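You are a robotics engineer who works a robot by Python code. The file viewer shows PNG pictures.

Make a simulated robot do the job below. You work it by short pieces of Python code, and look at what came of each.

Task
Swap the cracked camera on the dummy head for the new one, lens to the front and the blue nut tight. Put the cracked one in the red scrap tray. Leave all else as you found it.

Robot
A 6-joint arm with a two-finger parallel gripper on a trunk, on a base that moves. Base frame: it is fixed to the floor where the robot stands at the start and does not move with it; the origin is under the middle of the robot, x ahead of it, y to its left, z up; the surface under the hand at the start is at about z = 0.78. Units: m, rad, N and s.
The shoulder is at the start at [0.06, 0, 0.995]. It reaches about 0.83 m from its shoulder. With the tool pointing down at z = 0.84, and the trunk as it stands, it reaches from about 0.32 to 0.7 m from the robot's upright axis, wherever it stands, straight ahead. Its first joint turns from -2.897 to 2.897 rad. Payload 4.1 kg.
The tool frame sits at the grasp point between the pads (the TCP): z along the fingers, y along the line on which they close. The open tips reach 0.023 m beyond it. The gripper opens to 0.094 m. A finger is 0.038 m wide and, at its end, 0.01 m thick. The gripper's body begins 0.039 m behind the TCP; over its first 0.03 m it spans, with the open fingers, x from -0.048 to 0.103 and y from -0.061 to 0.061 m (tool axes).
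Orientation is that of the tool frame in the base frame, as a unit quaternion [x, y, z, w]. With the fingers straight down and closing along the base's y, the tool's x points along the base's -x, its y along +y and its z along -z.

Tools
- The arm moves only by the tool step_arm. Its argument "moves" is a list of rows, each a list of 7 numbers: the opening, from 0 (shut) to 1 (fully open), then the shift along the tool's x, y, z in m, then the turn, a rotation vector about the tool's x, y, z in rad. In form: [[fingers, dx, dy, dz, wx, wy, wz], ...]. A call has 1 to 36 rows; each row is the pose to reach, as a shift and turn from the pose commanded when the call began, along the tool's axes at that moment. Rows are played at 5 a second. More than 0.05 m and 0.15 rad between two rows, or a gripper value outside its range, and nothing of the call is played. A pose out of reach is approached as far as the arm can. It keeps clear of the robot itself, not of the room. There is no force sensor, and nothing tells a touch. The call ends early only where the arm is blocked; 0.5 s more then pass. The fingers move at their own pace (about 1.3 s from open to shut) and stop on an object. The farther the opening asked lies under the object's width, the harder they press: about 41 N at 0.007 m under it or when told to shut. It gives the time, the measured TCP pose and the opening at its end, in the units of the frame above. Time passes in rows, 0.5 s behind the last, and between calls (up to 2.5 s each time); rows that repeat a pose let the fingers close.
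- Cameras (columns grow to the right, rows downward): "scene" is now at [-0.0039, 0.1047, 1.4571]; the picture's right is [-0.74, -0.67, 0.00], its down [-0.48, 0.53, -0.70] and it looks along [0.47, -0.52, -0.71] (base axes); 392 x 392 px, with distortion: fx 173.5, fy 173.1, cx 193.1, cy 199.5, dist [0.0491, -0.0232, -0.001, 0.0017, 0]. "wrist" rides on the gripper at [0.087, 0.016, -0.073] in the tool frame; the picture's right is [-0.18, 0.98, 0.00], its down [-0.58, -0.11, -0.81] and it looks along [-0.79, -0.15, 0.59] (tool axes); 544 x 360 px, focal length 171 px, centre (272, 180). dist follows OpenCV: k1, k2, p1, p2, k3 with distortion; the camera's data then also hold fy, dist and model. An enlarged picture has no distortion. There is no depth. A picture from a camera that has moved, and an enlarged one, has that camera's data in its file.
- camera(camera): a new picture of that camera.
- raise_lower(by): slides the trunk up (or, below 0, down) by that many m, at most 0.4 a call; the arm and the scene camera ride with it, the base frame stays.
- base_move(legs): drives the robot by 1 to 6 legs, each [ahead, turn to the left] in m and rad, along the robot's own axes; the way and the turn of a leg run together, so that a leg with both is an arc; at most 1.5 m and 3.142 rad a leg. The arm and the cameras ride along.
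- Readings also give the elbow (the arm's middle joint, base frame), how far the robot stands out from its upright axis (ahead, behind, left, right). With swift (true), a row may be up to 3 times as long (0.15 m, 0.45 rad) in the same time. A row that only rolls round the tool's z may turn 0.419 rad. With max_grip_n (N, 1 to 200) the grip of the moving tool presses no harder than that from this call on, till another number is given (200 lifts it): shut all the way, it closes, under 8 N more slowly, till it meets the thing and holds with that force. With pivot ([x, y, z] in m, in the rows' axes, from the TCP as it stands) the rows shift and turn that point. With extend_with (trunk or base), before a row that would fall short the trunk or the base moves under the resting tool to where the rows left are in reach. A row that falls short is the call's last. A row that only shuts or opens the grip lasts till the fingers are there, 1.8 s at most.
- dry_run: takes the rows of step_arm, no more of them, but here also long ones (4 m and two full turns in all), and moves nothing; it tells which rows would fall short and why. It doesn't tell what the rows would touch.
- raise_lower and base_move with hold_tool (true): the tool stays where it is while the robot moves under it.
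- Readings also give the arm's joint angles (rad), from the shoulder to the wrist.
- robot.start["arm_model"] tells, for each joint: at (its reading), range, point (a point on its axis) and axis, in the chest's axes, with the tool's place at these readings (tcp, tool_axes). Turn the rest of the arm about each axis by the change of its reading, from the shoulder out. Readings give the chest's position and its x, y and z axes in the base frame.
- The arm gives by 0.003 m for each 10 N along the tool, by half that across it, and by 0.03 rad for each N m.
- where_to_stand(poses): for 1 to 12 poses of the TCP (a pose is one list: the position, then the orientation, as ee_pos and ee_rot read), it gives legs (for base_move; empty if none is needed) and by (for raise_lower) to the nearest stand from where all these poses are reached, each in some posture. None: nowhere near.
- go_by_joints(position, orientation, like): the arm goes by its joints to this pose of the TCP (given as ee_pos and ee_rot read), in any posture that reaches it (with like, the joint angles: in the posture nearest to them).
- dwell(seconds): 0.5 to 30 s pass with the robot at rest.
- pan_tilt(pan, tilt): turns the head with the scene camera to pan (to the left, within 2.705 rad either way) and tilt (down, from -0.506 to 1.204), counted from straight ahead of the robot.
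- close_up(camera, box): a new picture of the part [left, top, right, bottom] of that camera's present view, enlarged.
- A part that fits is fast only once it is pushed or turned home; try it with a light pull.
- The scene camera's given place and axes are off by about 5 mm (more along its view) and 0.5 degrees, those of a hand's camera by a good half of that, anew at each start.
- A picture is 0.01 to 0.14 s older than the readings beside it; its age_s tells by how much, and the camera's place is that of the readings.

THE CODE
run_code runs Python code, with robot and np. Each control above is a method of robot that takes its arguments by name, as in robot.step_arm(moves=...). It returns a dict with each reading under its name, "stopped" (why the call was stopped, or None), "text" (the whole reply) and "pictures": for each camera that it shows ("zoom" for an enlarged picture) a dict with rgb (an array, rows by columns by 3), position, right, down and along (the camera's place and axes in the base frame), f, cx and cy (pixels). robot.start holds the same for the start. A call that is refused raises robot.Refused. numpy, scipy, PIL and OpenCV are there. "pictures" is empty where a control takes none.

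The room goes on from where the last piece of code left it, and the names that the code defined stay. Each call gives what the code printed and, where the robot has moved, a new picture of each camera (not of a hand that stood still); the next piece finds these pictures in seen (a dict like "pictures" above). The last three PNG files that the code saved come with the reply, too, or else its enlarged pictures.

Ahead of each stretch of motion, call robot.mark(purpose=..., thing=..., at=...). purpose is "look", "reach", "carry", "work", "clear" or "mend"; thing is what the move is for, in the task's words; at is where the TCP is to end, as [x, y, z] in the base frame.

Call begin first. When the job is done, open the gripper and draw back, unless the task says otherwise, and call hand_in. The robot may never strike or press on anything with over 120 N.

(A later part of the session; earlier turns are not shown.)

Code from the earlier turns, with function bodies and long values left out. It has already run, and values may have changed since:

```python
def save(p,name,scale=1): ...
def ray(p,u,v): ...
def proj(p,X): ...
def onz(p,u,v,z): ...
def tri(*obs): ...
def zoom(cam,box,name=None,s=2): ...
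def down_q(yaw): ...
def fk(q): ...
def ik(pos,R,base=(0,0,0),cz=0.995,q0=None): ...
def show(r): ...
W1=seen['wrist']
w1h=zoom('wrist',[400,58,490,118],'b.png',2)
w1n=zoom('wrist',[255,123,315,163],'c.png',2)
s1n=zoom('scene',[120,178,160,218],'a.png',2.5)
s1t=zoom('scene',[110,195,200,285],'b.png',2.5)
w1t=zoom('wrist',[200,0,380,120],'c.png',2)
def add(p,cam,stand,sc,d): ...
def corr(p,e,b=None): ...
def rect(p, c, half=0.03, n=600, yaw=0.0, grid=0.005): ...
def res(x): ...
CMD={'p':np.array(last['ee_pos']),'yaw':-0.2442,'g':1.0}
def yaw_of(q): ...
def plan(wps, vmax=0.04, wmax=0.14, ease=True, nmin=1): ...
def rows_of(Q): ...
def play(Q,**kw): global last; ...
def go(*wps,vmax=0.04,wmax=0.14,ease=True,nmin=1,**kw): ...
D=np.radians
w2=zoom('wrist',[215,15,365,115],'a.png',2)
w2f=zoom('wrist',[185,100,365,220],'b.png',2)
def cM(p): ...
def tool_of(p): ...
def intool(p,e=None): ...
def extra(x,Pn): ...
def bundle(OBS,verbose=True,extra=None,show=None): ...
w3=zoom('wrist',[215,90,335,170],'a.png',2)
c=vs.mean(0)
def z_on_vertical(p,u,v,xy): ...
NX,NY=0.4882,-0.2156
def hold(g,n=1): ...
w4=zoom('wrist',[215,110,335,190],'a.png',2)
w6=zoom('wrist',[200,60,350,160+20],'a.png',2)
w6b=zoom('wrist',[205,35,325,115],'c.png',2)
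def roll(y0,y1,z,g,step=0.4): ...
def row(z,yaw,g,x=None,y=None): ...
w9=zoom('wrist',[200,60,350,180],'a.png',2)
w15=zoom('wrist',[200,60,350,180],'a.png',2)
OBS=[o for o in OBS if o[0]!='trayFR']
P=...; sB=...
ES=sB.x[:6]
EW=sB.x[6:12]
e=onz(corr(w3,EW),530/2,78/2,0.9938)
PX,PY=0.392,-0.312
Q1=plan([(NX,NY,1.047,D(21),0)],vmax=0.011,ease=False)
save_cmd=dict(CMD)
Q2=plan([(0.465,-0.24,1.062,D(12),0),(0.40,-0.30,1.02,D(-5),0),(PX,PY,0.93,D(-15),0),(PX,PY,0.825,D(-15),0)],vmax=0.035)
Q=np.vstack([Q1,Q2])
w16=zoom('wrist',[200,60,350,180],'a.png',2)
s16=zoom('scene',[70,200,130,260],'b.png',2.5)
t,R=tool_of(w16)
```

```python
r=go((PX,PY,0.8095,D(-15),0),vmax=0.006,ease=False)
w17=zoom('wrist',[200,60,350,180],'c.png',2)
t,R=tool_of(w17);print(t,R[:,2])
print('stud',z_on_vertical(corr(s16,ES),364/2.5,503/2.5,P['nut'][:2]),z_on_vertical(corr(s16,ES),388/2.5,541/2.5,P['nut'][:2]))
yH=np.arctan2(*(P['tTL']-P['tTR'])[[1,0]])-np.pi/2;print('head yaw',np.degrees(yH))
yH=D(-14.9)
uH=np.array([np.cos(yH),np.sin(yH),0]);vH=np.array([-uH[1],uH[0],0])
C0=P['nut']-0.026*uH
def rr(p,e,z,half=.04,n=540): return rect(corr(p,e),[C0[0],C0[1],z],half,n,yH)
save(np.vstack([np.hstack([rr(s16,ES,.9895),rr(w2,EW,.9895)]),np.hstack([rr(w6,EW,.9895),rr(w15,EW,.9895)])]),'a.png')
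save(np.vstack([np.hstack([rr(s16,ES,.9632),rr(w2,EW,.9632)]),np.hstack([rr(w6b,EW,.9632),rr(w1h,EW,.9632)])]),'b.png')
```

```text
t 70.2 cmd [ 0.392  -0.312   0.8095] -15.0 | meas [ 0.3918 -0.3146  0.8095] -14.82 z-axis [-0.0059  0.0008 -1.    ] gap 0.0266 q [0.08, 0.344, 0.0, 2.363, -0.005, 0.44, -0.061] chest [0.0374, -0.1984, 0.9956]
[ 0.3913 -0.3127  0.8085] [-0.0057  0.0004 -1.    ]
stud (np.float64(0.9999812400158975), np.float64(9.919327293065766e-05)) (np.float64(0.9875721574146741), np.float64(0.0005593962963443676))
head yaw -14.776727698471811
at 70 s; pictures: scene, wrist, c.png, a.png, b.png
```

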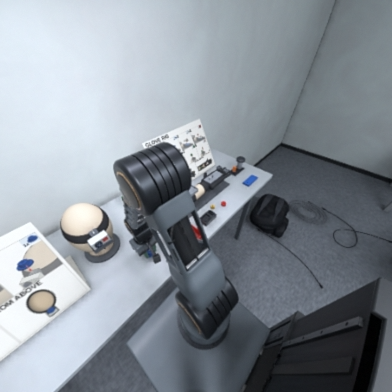

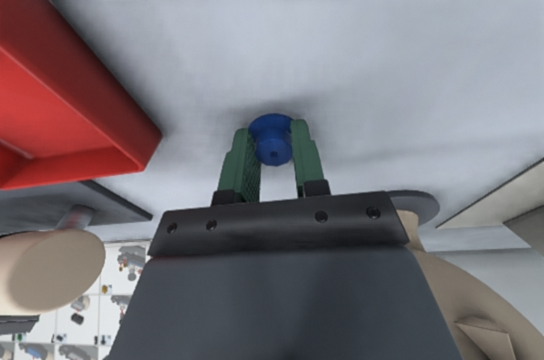

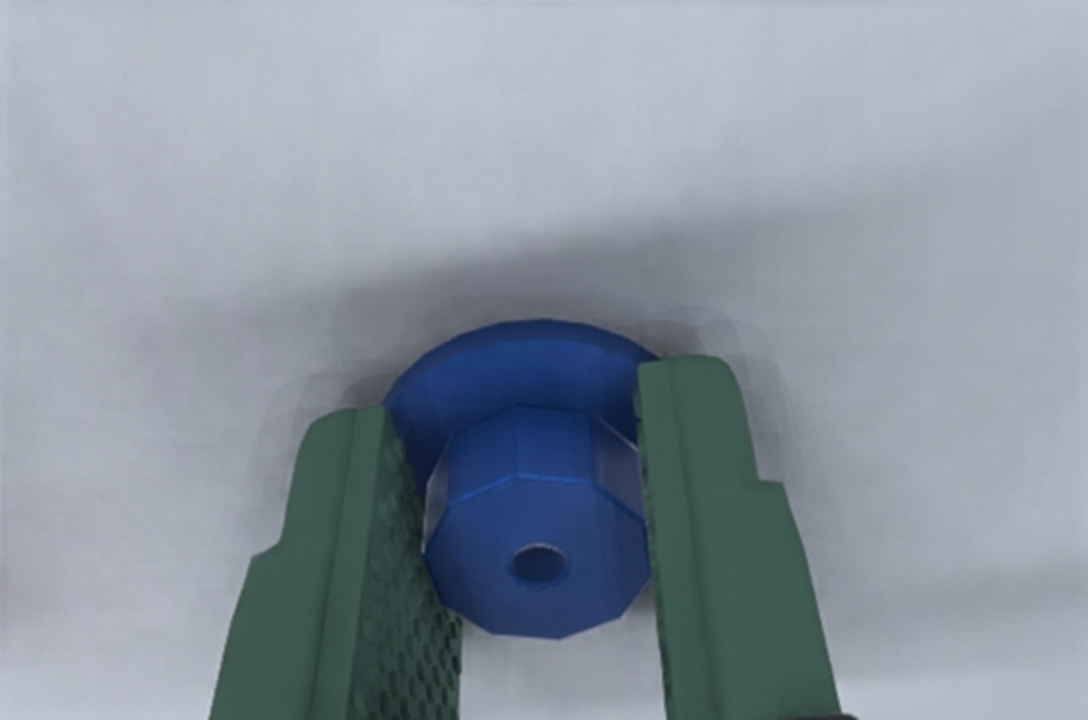

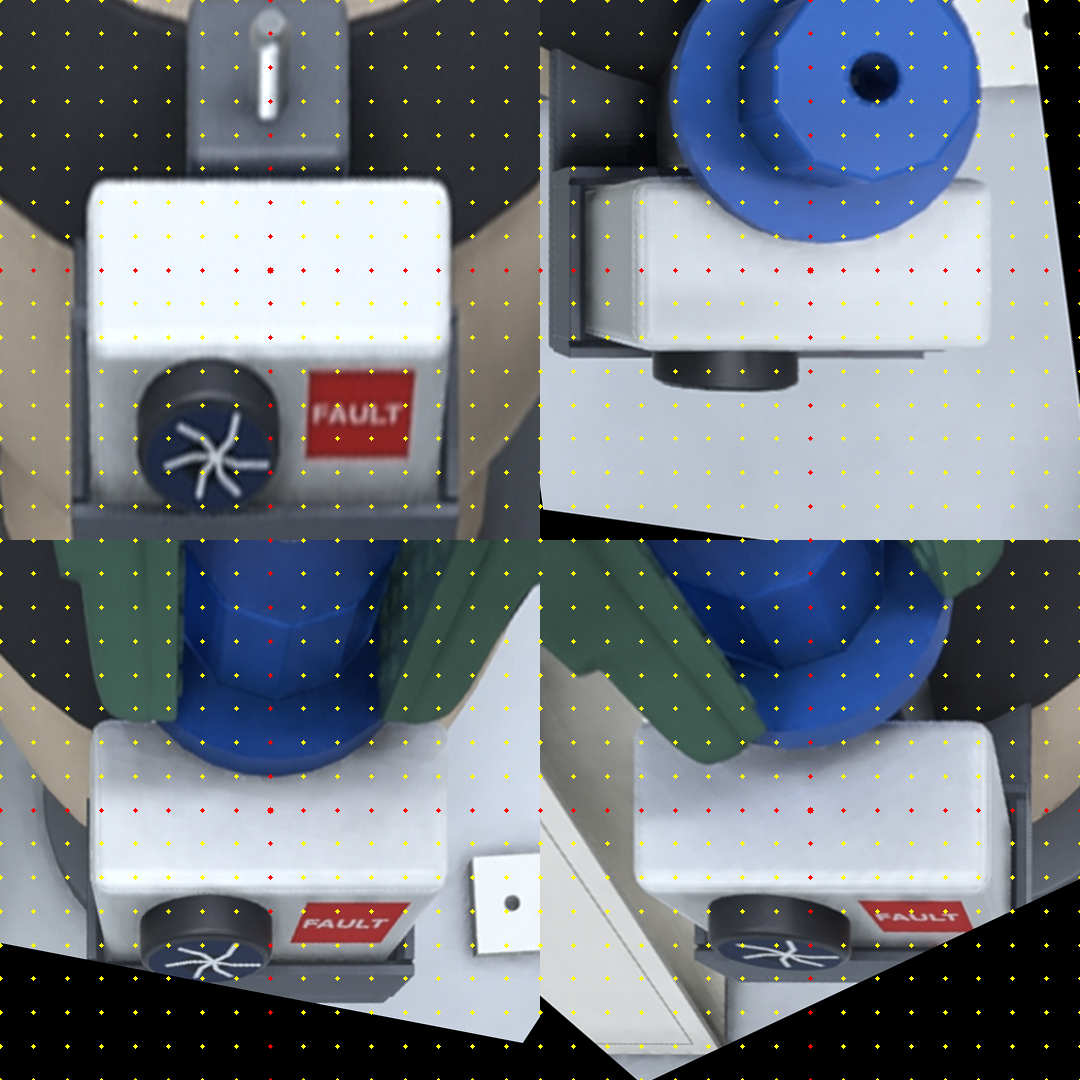

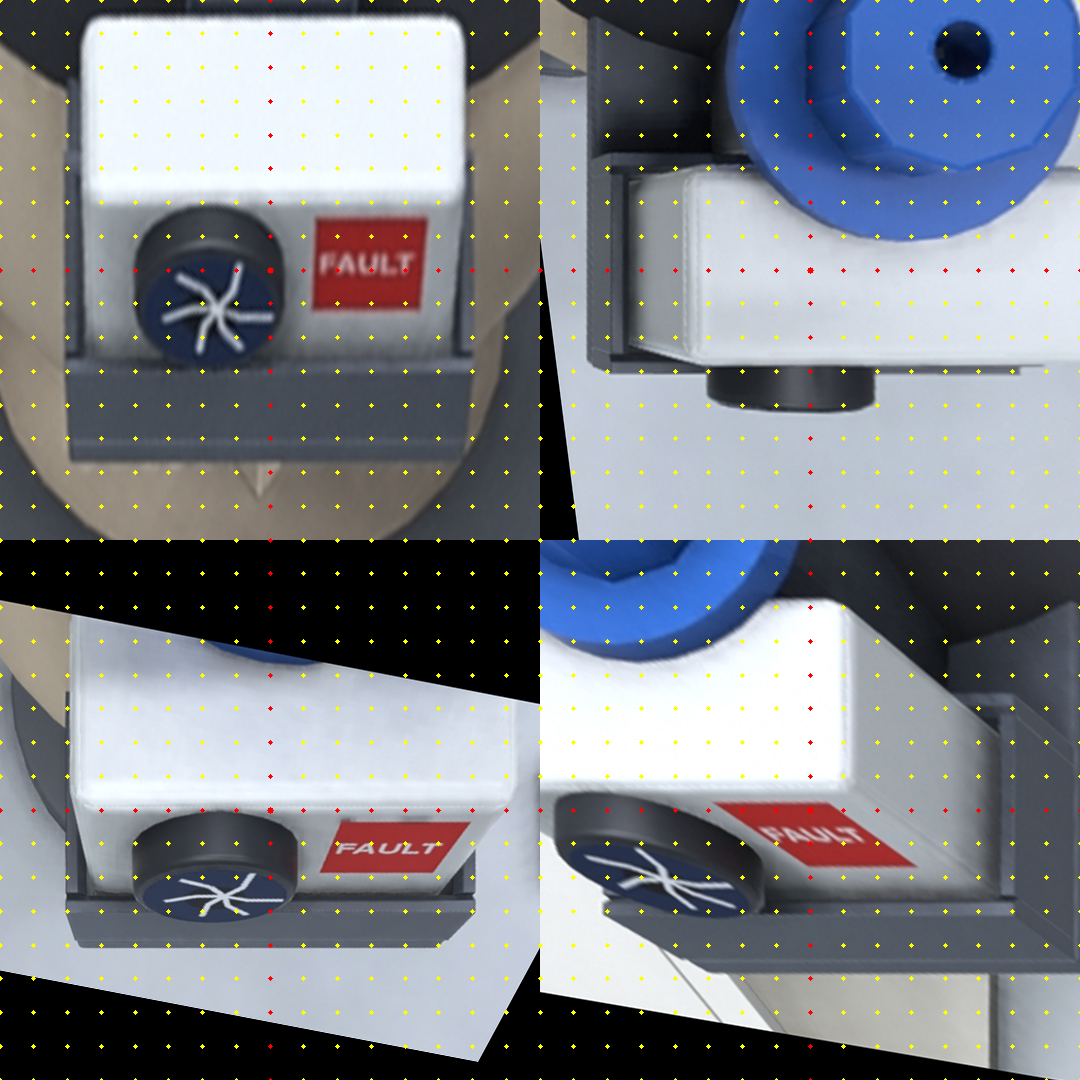

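```python
def chain(*segs):
    # each seg: function returning rows from the running CMD
    keep=dict(CMD);out=[]
    for sfun in segs:
        q=np.array(sfun());out.append(q);CMD.update(p=q[-1][:3].copy(),yaw=q[-1][3],g=q[-1][4])
    CMD.update(keep);return np.vstack(out)
CC=P['nut']-0.0251*uH;print(CC)
CX,CY=CC[0]-0.0004,CC[1]-0.0002
robot.mark(purpose='clear',thing='blue nut',at=[PX,PY,0.85])
r=play(hold(0.04))
w18=zoom('wrist',[215,110,335,190])
robot.mark(purpose='reach',thing='cracked camera',at=[CX,CY,0.993])
Q=plan([(PX,PY,0.85,D(-15),0.044),(PX+0.002,PY+0.003,0.95,D(-15),0.06),(0.407,-0.292,1.02,D(-15),0.069),(0.445,-0.237,1.046,yH,0.069),(CX,CY,1.028,yH,0.069)],vmax=0.035);print(Q)
r=play(Q)
w19=zoom('wrist',[200,60,350,180],'a.png',2)
s19=zoom('scene',[110,215,170,275],'b.png',2.5)
t,R=tool_of(w19);print(t,R[:,2])
save(rect(intool(w19),[0,0,t[2]-0.9895],0.045,720,np.pi)[:,::-1].copy(),'c.png')
```

```text
[ 0.4644 -0.2088  1.007 ]
t 70.9 cmd [ 0.392  -0.312   0.8095] -15.0 | meas [ 0.3927 -0.313   0.8081] -14.7 z-axis [ 0.0005  0.004  -1.    ] gap 0.04 q [0.084, 0.344, 0.0, 2.368, 0.01, 0.429, -0.079] chest [0.0375, -0.1986, 0.9955]
[[ 0.392  -0.312   0.828  -0.2618  0.4416]
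 [ 0.392  -0.312   0.8617 -0.2618  0.4827]
 [ 0.3924 -0.3113  0.8954 -0.2618  0.5398]
 [ 0.3933 -0.3101  0.9291 -0.2618  0.6018]
 [ 0.3948 -0.3079  0.9627 -0.2618  0.6559]
 [ 0.3996 -0.3017  0.9954 -0.2618  0.7066]
 [ 0.4096 -0.2884  1.0242 -0.2617  0.7317]
 [ 0.4266 -0.2639  1.0395 -0.2608  0.7317]
 [ 0.4452 -0.2367  1.046  -0.2601  0.7317]
 [ 0.4589 -0.2166  1.0355 -0.2601  0.7317]
 [ 0.464  -0.209   1.028  -0.2601  0.7317]]
t 73.6 cmd [ 0.464 -0.209  1.028] -14.9 | meas [ 0.4667 -0.2091  1.0291] -14.95 z-axis [ 0.  0. -1.] gap 0.0692 q [-0.255, 0.031, 0.0, 1.946, 0.0, 1.164, 0.271] chest [0.0375, -0.1985, 0.9955]
[ 0.4634 -0.2076  1.0298] [ 0.0008 -0.0002 -1.    ]
at 74 s; pictures: scene, wrist, a.png, b.png, c.png
```

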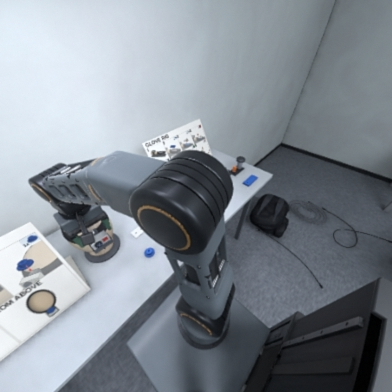

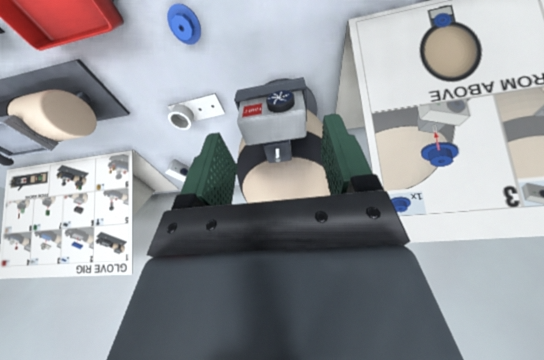

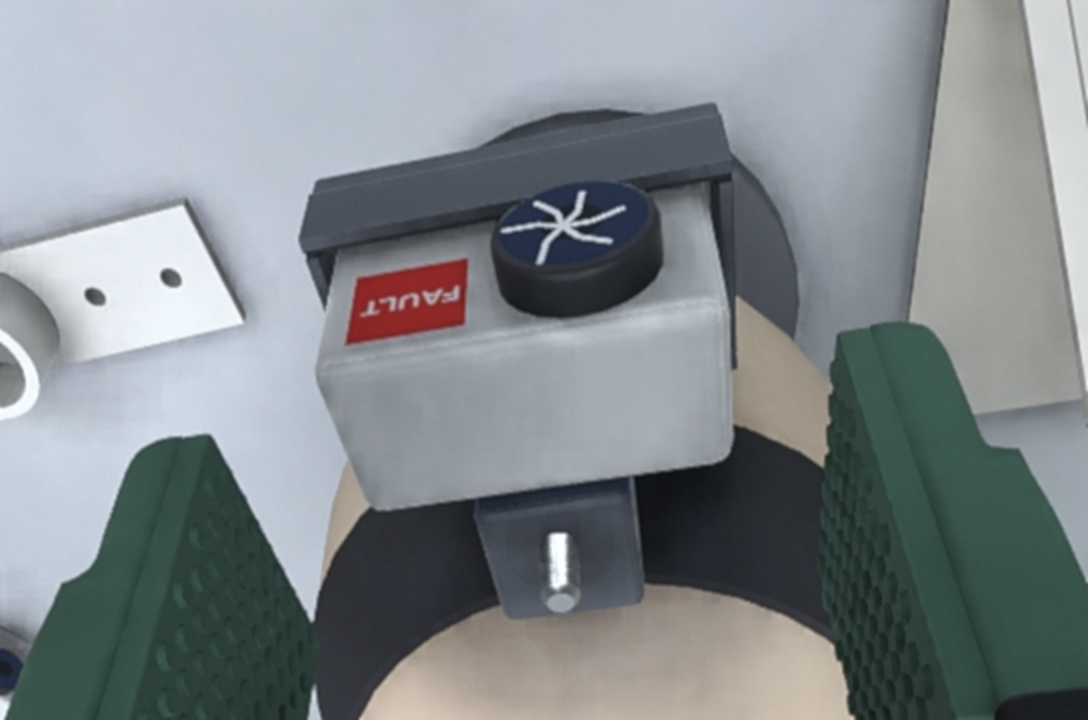

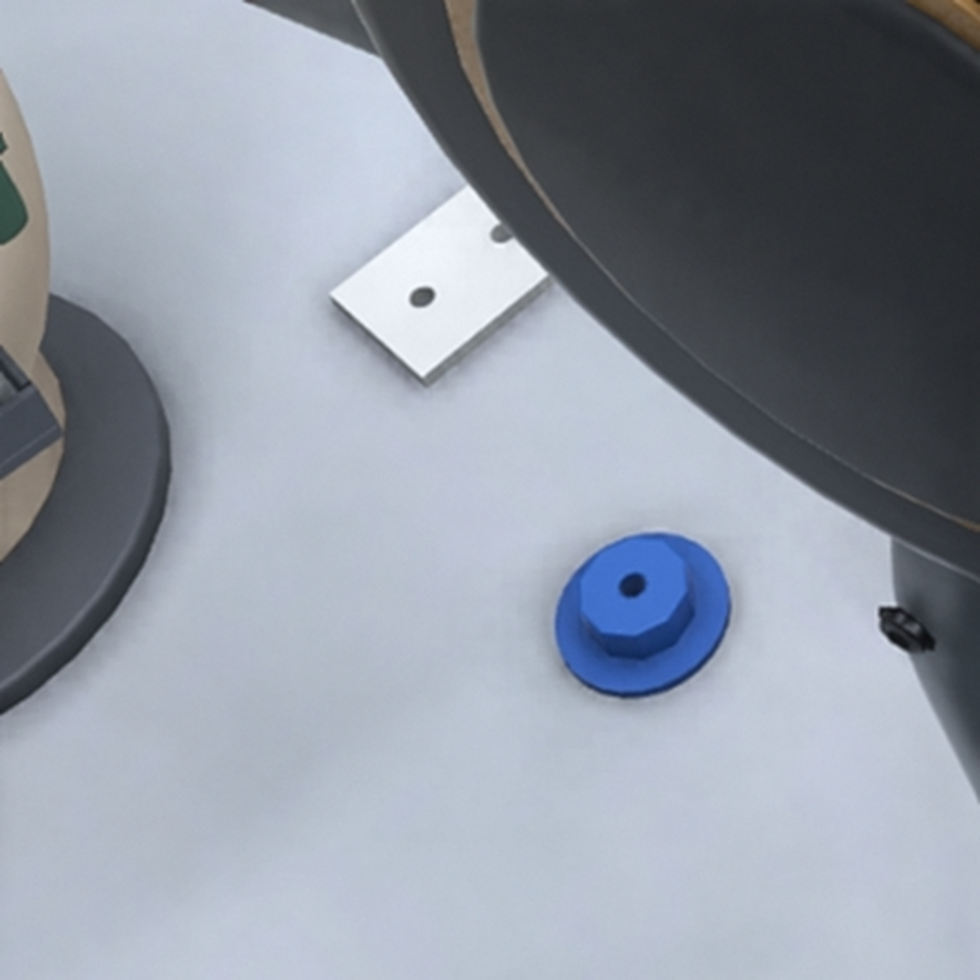

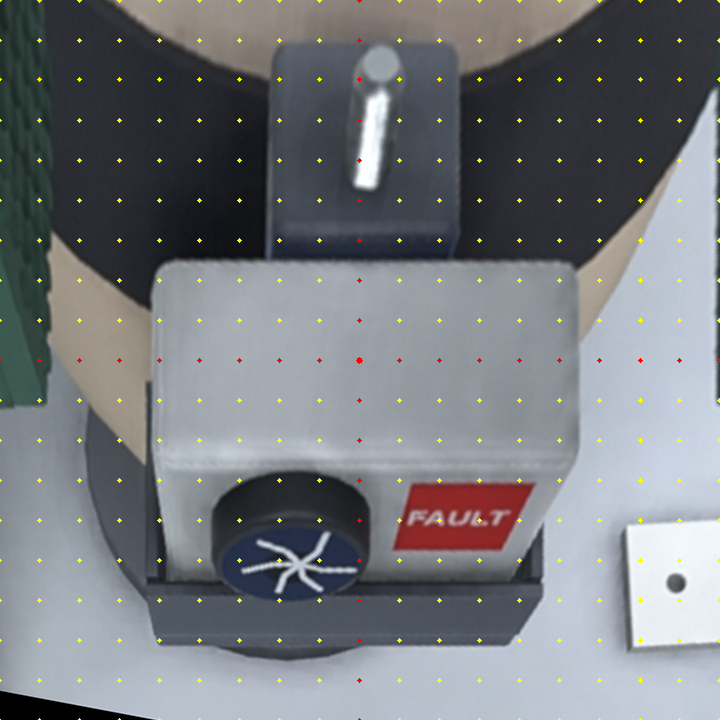

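```python
CX,CY=CX-0.0005*vH[0],CY-0.0005*vH[1]
Q=plan([(CX,CY,0.993,yH,0.066)],vmax=0.012)
Qc=Q[-1:].copy();Qc[:,4]=0
r=play(np.vstack([Q,Q[-1:],Qc]))
w20=zoom('wrist',[195,80,345,180],'a.png',2)
s20=zoom('scene',[70,200,130,260],'b.png',2.5)
t,R=tool_of(w20);print(t,R[:,2])
save(rect(intool(w20),[0,0,0.0035],0.045,720,np.pi)[:,::-1].copy(),'c.png')
```

```text
t 75.7 cmd [ 0.4638 -0.2095  0.993 ] -14.9 | meas [ 0.4657 -0.2102  0.9926] -14.82 z-axis [ 0.  0. -1.] gap 0.0532 q [-0.251, 0.07, 0.0, 2.016, 0.0, 1.056, 0.267] chest [0.0376, -0.1985, 0.9955]
[ 0.4638 -0.2083  0.9922] [ 0.  0. -1.]
at 76 s; pictures: scene, wrist, a.png, b.png, c.png
```

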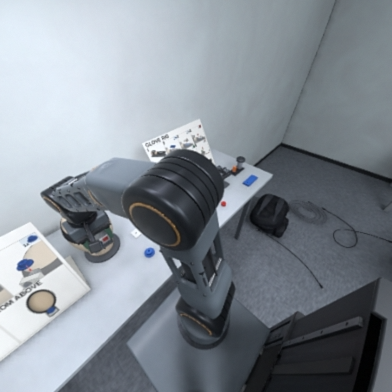

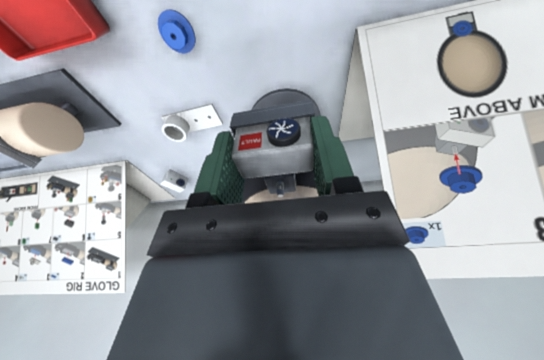

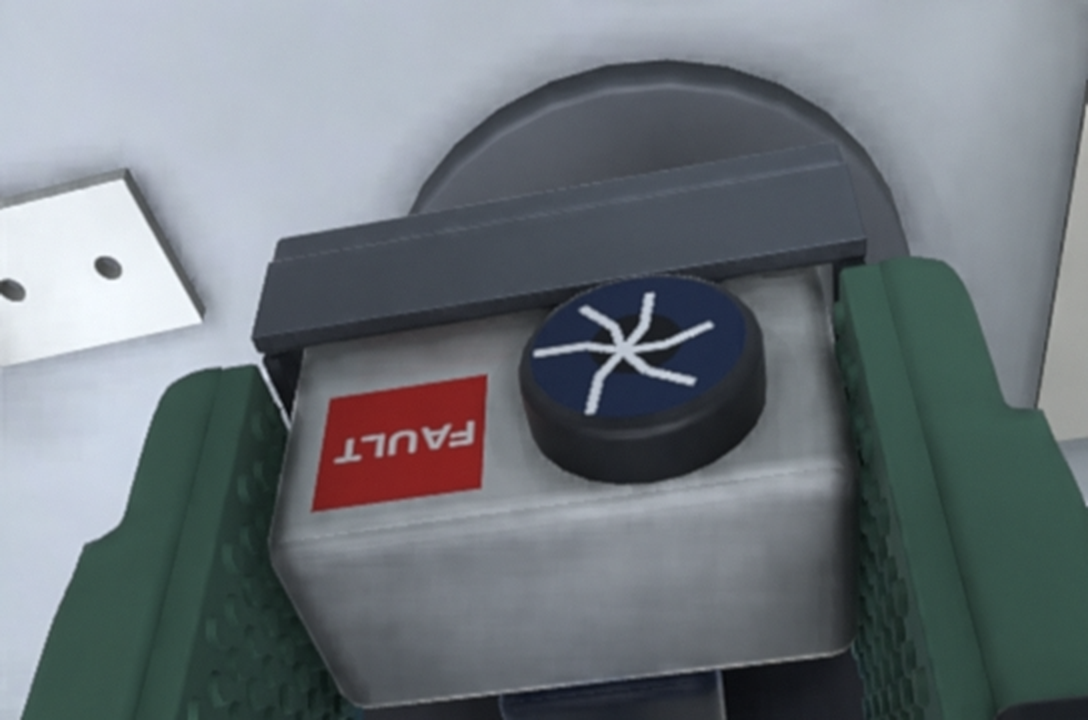

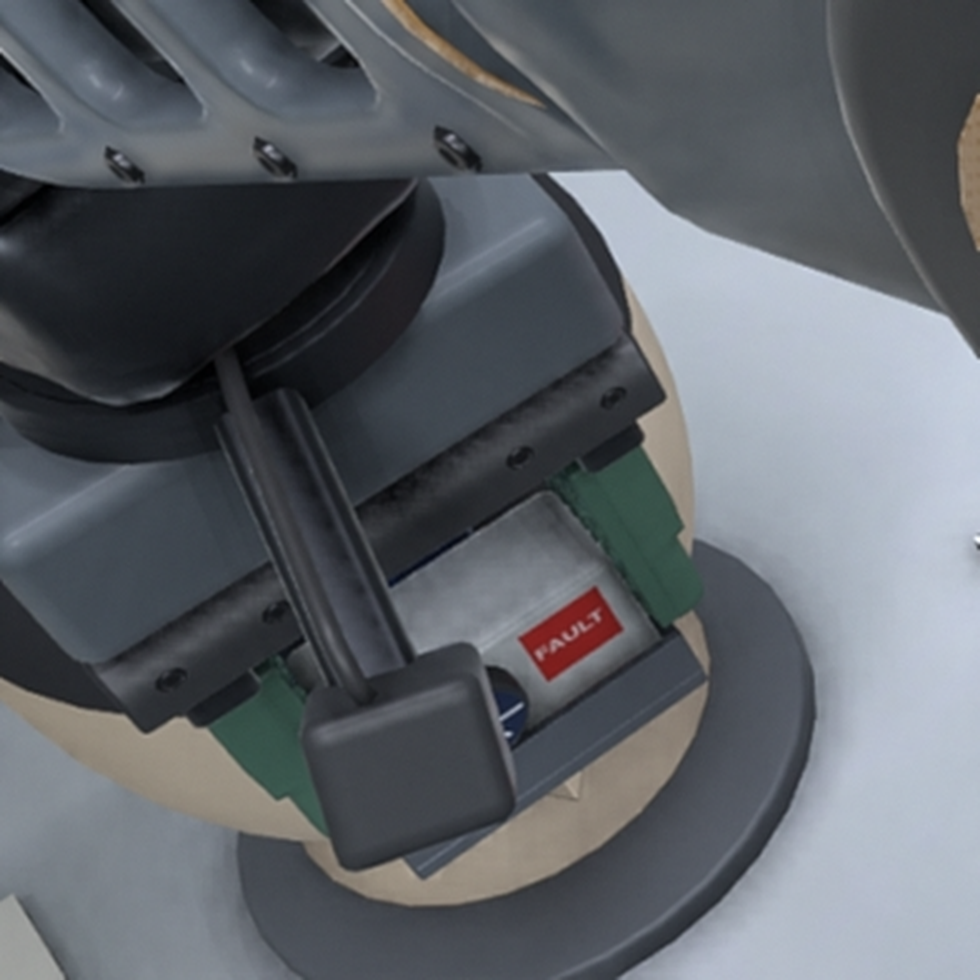

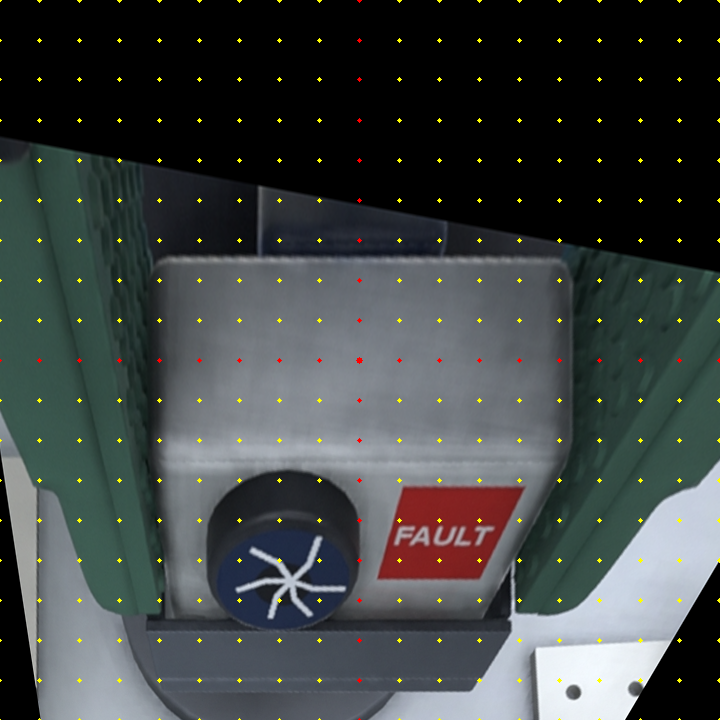

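```python
robot.mark(purpose='carry',thing='cracked camera (to the red scrap tray)',at=[0.30,-0.435,0.83])
r=go((CX,CY,1.013,yH,0),vmax=0.007,ease=False)
w21=zoom('wrist',[195,70,345,170],'a.png',2)
s21=zoom('scene',[70,200,130,260],'b.png',2.5)
t,R=tool_of(w21);print(t,R[:,2])
w21t=zoom('wrist',[0,0,210,140],'c.png',2)
```

```text
t 76.7 cmd [ 0.4638 -0.2095  1.013 ] -14.9 | meas [ 0.4626 -0.21    1.0135] -14.95 z-axis [ 0.  0. -1.] gap 0.0532 q [-0.251, 0.042, 0.0, 1.983, 0.0, 1.117, 0.267] chest [0.0376, -0.1986, 0.9955]
[ 0.4636 -0.2092  1.0126] [ 0.0003 -0.     -1.    ]
at 77 s; pictures: scene, wrist, a.png, b.png, c.png
```

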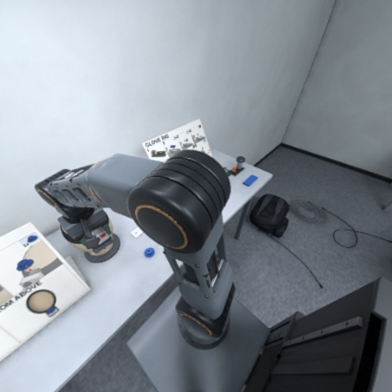

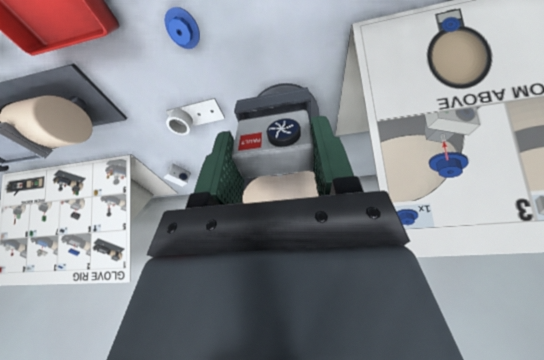

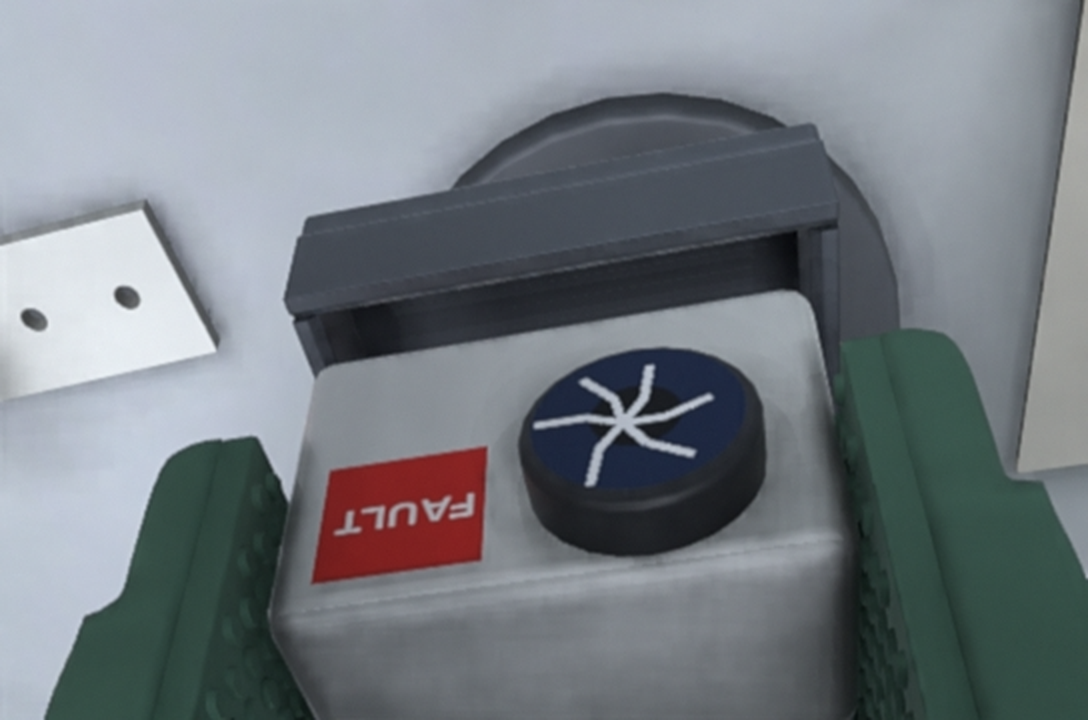

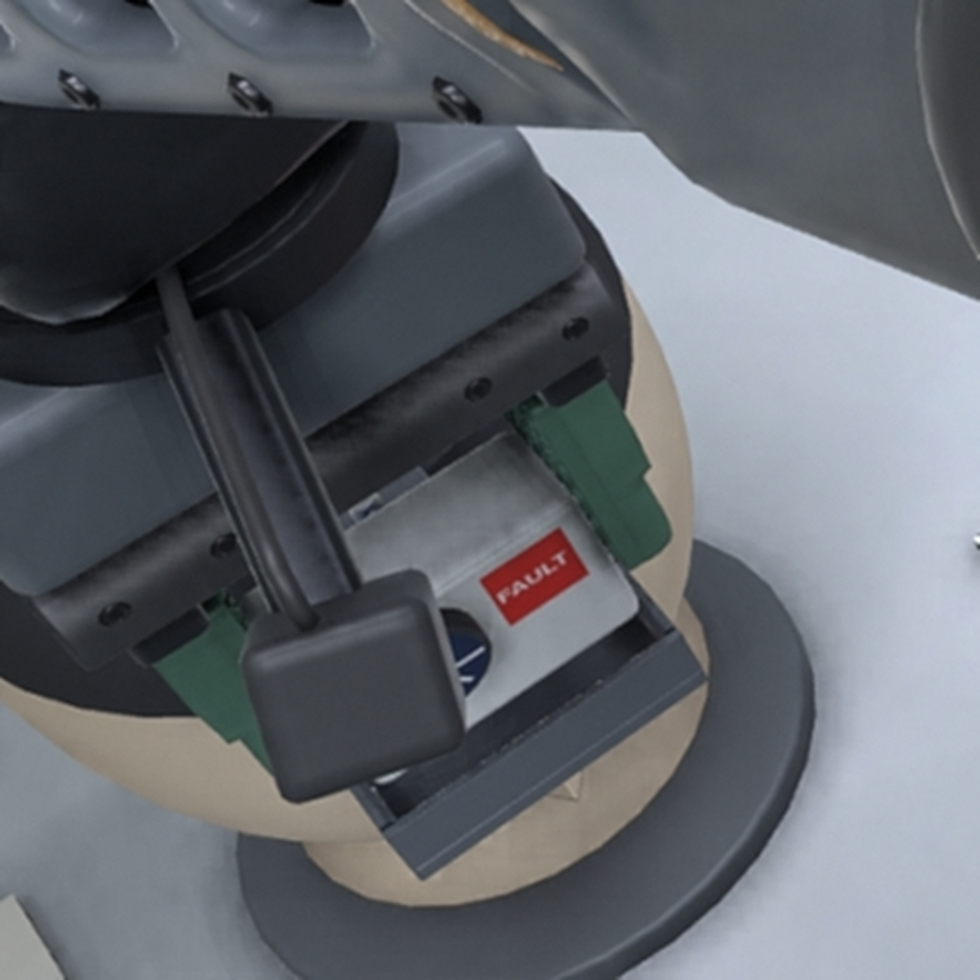

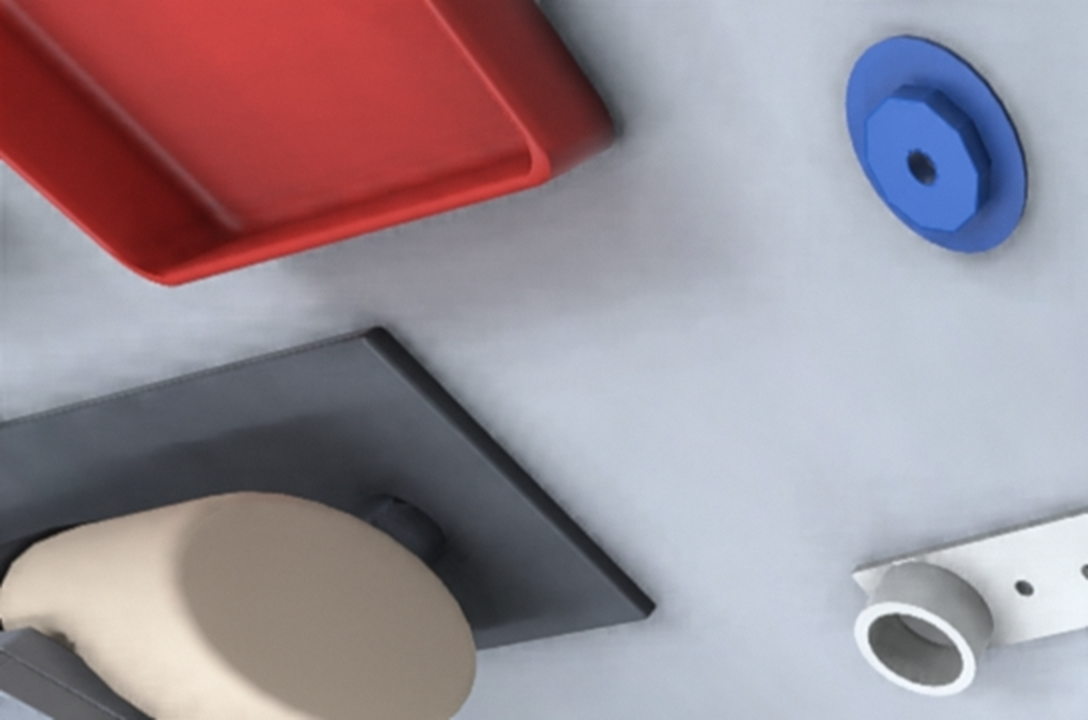

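```python
w21c=zoom('wrist',[0,140,225,290],'a.png',2)
s21c=zoom('scene',[130,110,230,210],'b.png',2.5)
W21=seen['wrist']
save(W1['rgb'][110:240,120:300],'c.png',6)
def onplane(p,u,v,axis,val):
    o,d=ray(p,u,v);return o+d*(val-o[axis])/d[axis]
for uv in [(345,363),(770,291)]: print(onplane(intool(w21),uv[0]/2,uv[1]/2,0,0.0115))
for uv in [(481,560),(312,583),(487,446),(331,471)]: print(onplane(intool(w21),uv[0]/2,uv[1]/2,0,0.0125))
print('arm end',tri((corr(w2f,EW),441/2,463/2),(corr(w21t,EW),325/2,625/2),(corr(w1t,EW),337/2,537/2)))
print('parked nut',tri((corr(w21t,EW),921/2,167/2),(corr(s19,ES),632/2.5,585/2.5)),onz(corr(w21t,EW),921/2,167/2,0.796))
print('tray FL',tri((corr(w21t,EW),546/2,175/2),(corr(w2f,EW),294/2,175/2),(corr(w1t,EW),660/2,207/2)),'FR',tri((corr(w21t,EW),165/2,281/2),(corr(w1t,EW),314/2,277/2)))
```

```text
[ 0.0115 -0.0231  0.0425]
[0.0115 0.0229 0.0426]
[ 0.0125 -0.0064  0.0072]
[ 0.0125 -0.0223  0.0073]
[ 0.0125 -0.0063  0.0232]
[ 0.0125 -0.0222  0.023 ]
arm end (array([ 0.3895, -0.5306,  0.8577]), [0.0012, 0.0014, 0.0006])
parked nut (array([ 0.3918, -0.3114,  0.799 ]), [0.0002, 0.0002]) [ 0.3918 -0.3126  0.796 ]
tray FL (array([ 0.3545, -0.3861,  0.8146]), [0.0013, 0.0018, 0.001]) FR (array([ 0.3219, -0.5058,  0.811 ]), [0.0, 0.0])
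at 77 s; pictures: a.png, b.png, c.png
```

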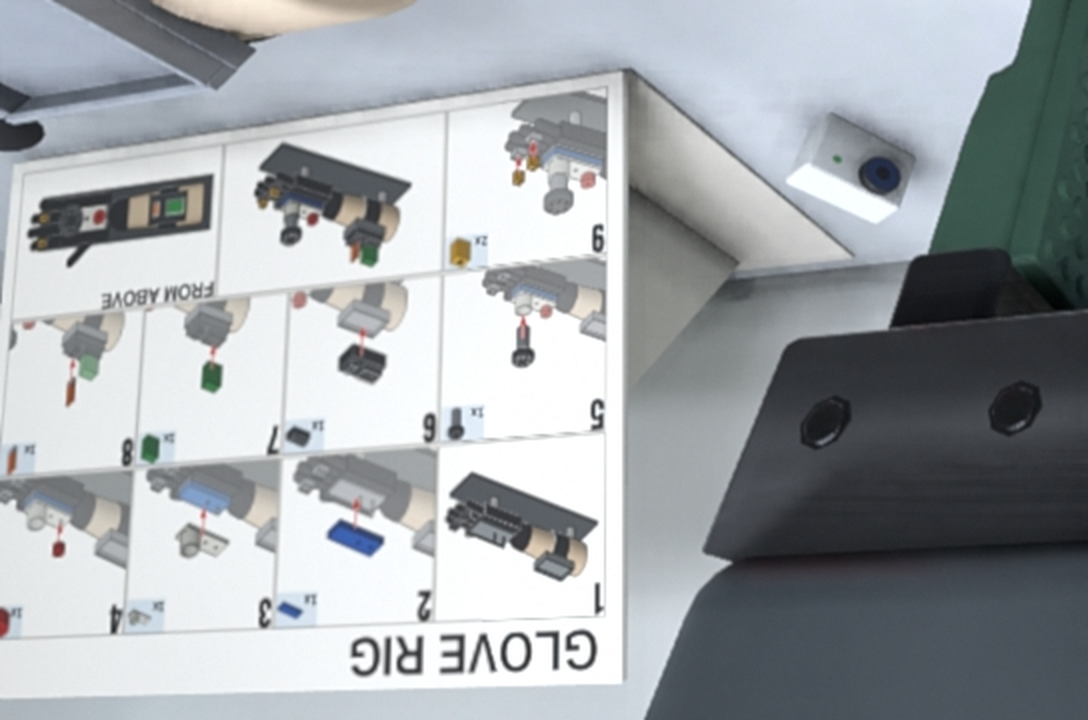

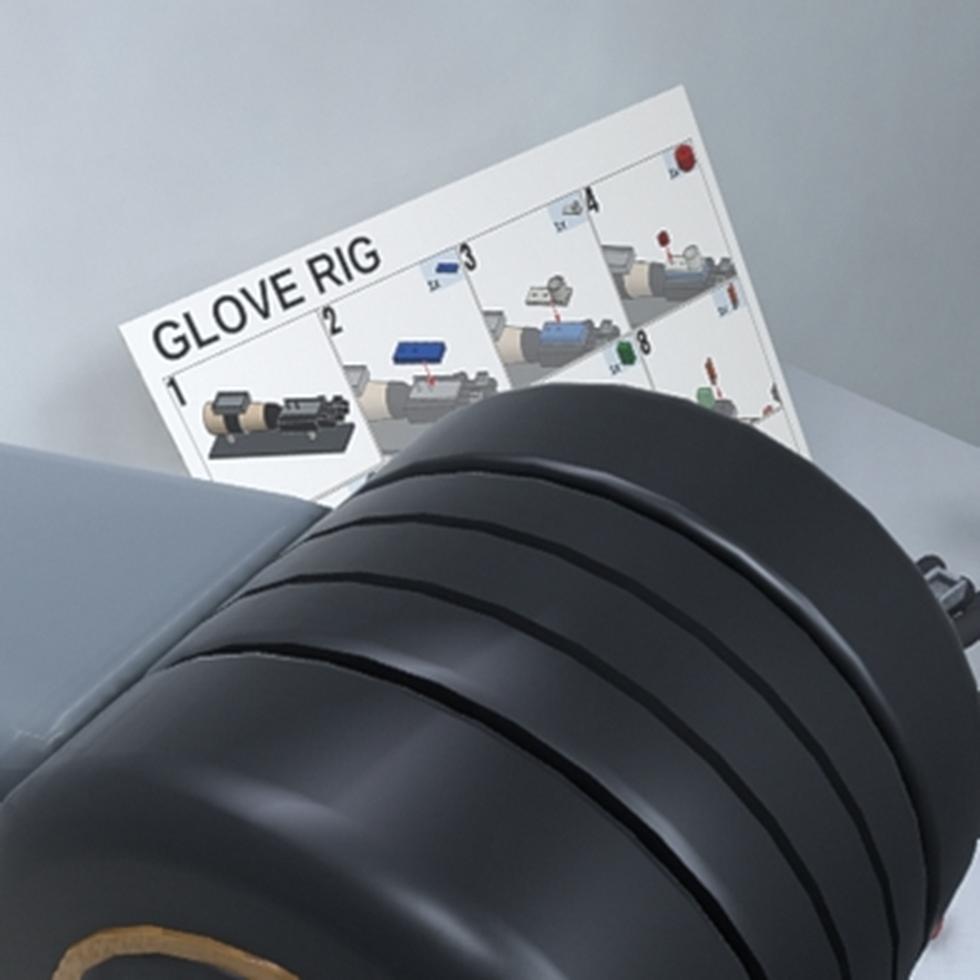

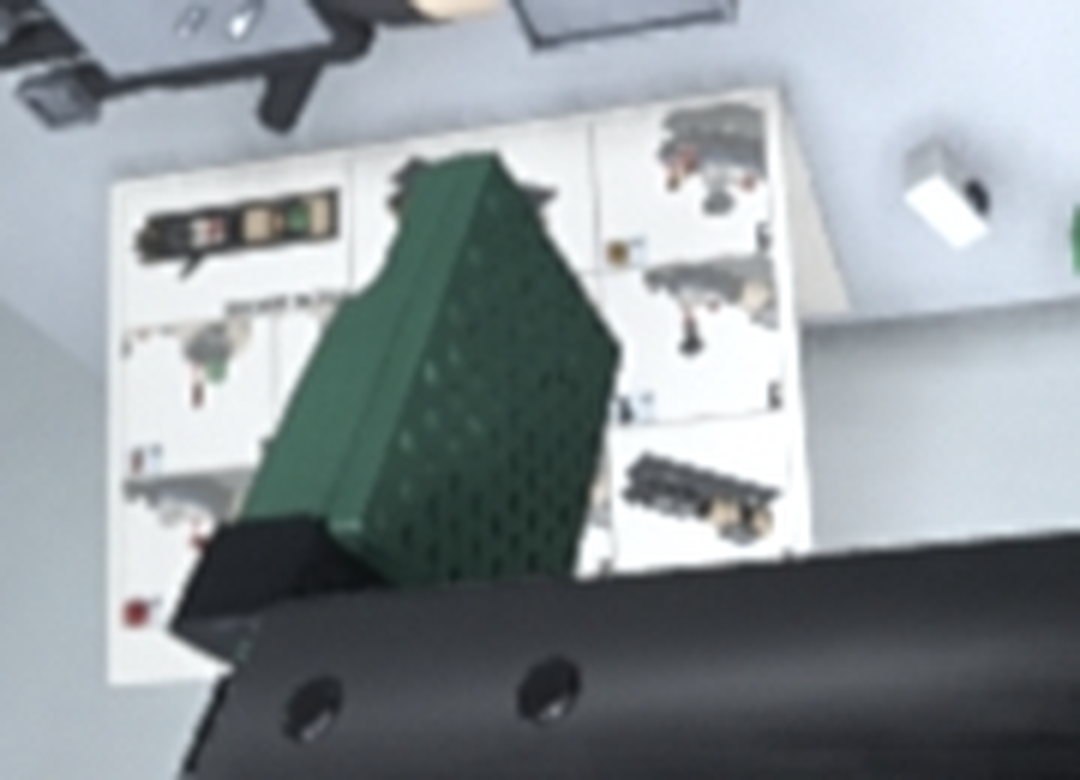

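```python
def uvz(X): return np.array([X@uH,X@vH,X[2]])
ct,e=tri((corr(w21c,EW),624/2,682/2),(corr(s21c,ES),118/2.5,326/2.5));print('card top',ct,uvz(ct),e)
cb,e=tri((corr(w21c,EW),625/2,71/2),(corr(w2f,EW),678/2,443/2));print('card bottom',cb,uvz(cb),e)
g=onz(corr(w21c,EW),855/2,255/2,0.782);print('card foot',g,uvz(g))
dot,e=tri((corr(w21c,EW),837/2,159/2),(corr(w1n,EW),429/2,294/2),(corr(s1n,ES),671/2.5,453/2.5));print('dot',dot,e)
NC=(P['nFL']+P['nFR']+P['nBL']+P['nBR'])/4;print('new cam',NC,uvz(NC),np.degrees(np.arctan2(*(P['nFL']+P['nBL']-P['nFR']-P['nBR'])[[1,0]])))
TX,TY=0.296,-0.432
Q=plan([(0.457,-0.209,1.03,yH,0),(0.42,-0.25,1.035,yH,0),(0.335,-0.385,0.96,D(-15.5),0),(TX+0.002,TY+0.003,0.885,D(-15.5),0),(TX,TY,0.84,D(-15.5),0)],vmax=0.035);print(Q)
print(robot.dry_run(moves=rows_of(Q))['text'])
r=play(Q)
w22=zoom('wrist',[150,30,400,200],'a.png',2)
t,R=tool_of(w22);print(t,R[:,2])
```

```text
card top [ 0.6546 -0.6621  1.0449] [ 0.8028 -0.4716  1.0449] [0.0007, 0.0007]
card bottom [ 0.5102 -0.6267  0.7822] [ 0.6542 -0.4744  0.7822] [0.0004, 0.0004]
card foot [ 0.6922 -0.6704  0.782 ] [ 0.8413 -0.4698  0.782 ]
dot [ 0.5911 -0.554   0.8086] [0.0004, 0.0003, 0.0008]
new cam [ 0.6097 -0.5653  0.8167] [ 0.7346 -0.3895  0.8167] 13.56518911014947
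[[ 0.457  -0.209   1.03   -0.2601  0.    ]
 [ 0.4334 -0.2319  1.0344 -0.2601  0.    ]
 [ 0.4133 -0.2591  1.0345 -0.2602  0.    ]
 [ 0.395  -0.2866  1.0274 -0.2618  0.    ]
 [ 0.3789 -0.3135  1.0148 -0.2644  0.    ]
 [ 0.3641 -0.3392  0.9985 -0.2672  0.    ]
 [ 0.3496 -0.3635  0.9798 -0.2695  0.    ]
 [ 0.3345 -0.3857  0.9593 -0.2705  0.    ]
 [ 0.3185 -0.4052  0.9367 -0.2705  0.    ]
 [ 0.3046 -0.4213  0.9105 -0.2705  0.    ]
 [ 0.2975 -0.4297  0.8788 -0.2705  0.    ]
 [ 0.2962 -0.4318  0.8518 -0.2705  0.    ]
 [ 0.296  -0.432   0.84   -0.2705  0.    ]]
every row is in reach
t 79.8 cmd [ 0.296 -0.432  0.84 ] -15.5 | meas [ 0.2955 -0.4334  0.8403] -15.4 z-axis [ 0.002  -0.0003 -1.    ] gap 0.0532 q [0.588, 0.213, 0.0, 2.419, 0.002, 0.51, -0.565] chest [0.0376, -0.1987, 0.9955]
[ 0.2965 -0.4326  0.8383] [ 0.0015 -0.0002 -1.    ]
at 80 s; pictures: scene, wrist, a.png
```

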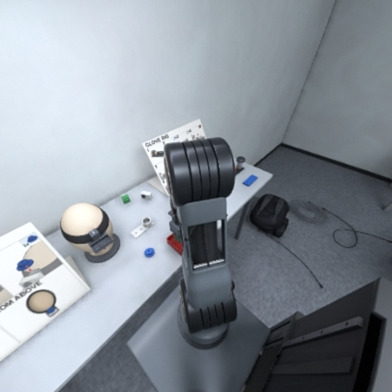

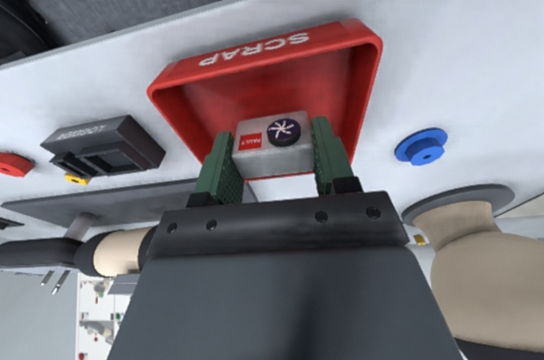

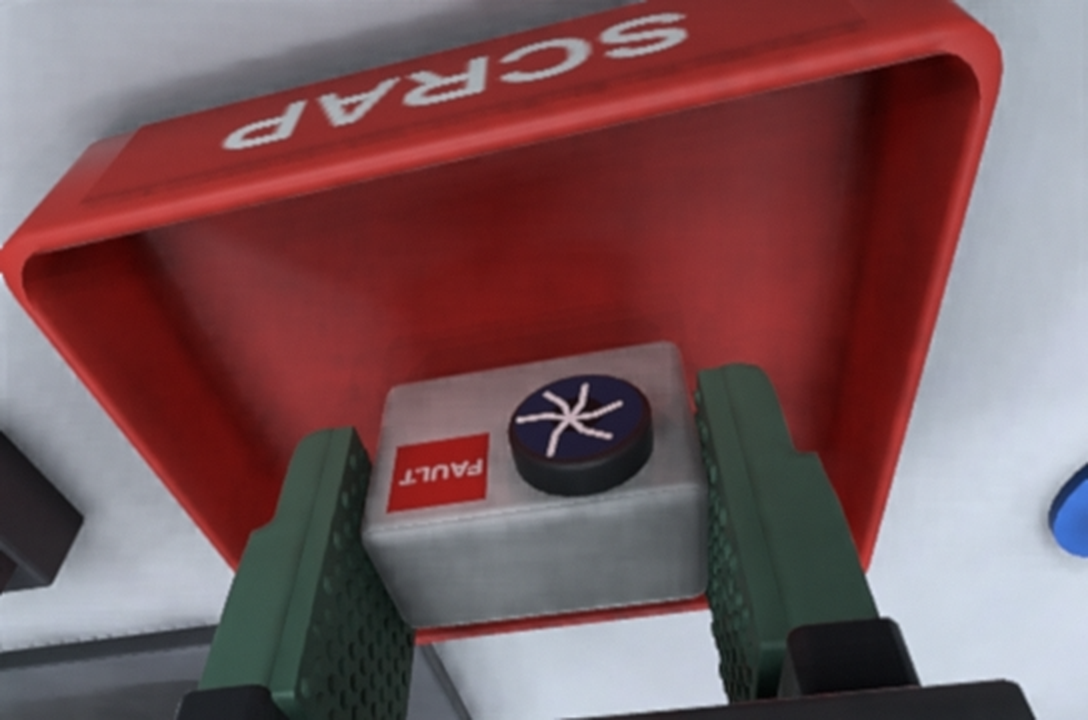

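```python
r=go((TX,TY,0.826,D(-15.5),0),vmax=0.006,ease=False)
w23=zoom('wrist',[150,30,400,200],'a.png',2)
t,R=tool_of(w23);print(t,R[:,2])
s23=zoom('scene',[82,222,118,258],'b.png',2.5)
s23n=zoom('scene',[128,178,164,214],'c.png',2.5)
```

```text
t 80.6 cmd [ 0.296 -0.432  0.826] -15.5 | meas [ 0.2976 -0.4329  0.8272] -15.4 z-axis [ 0.002  -0.0003 -1.    ] gap 0.0532 q [0.585, 0.253, 0.0, 2.421, 0.002, 0.466, -0.56] chest [0.0376, -0.1987, 0.9955]
[ 0.2963 -0.4319  0.8255] [ 0.0018  0.0012 -1.    ]
at 81 s; pictures: scene, wrist, a.png, b.png, c.png
```

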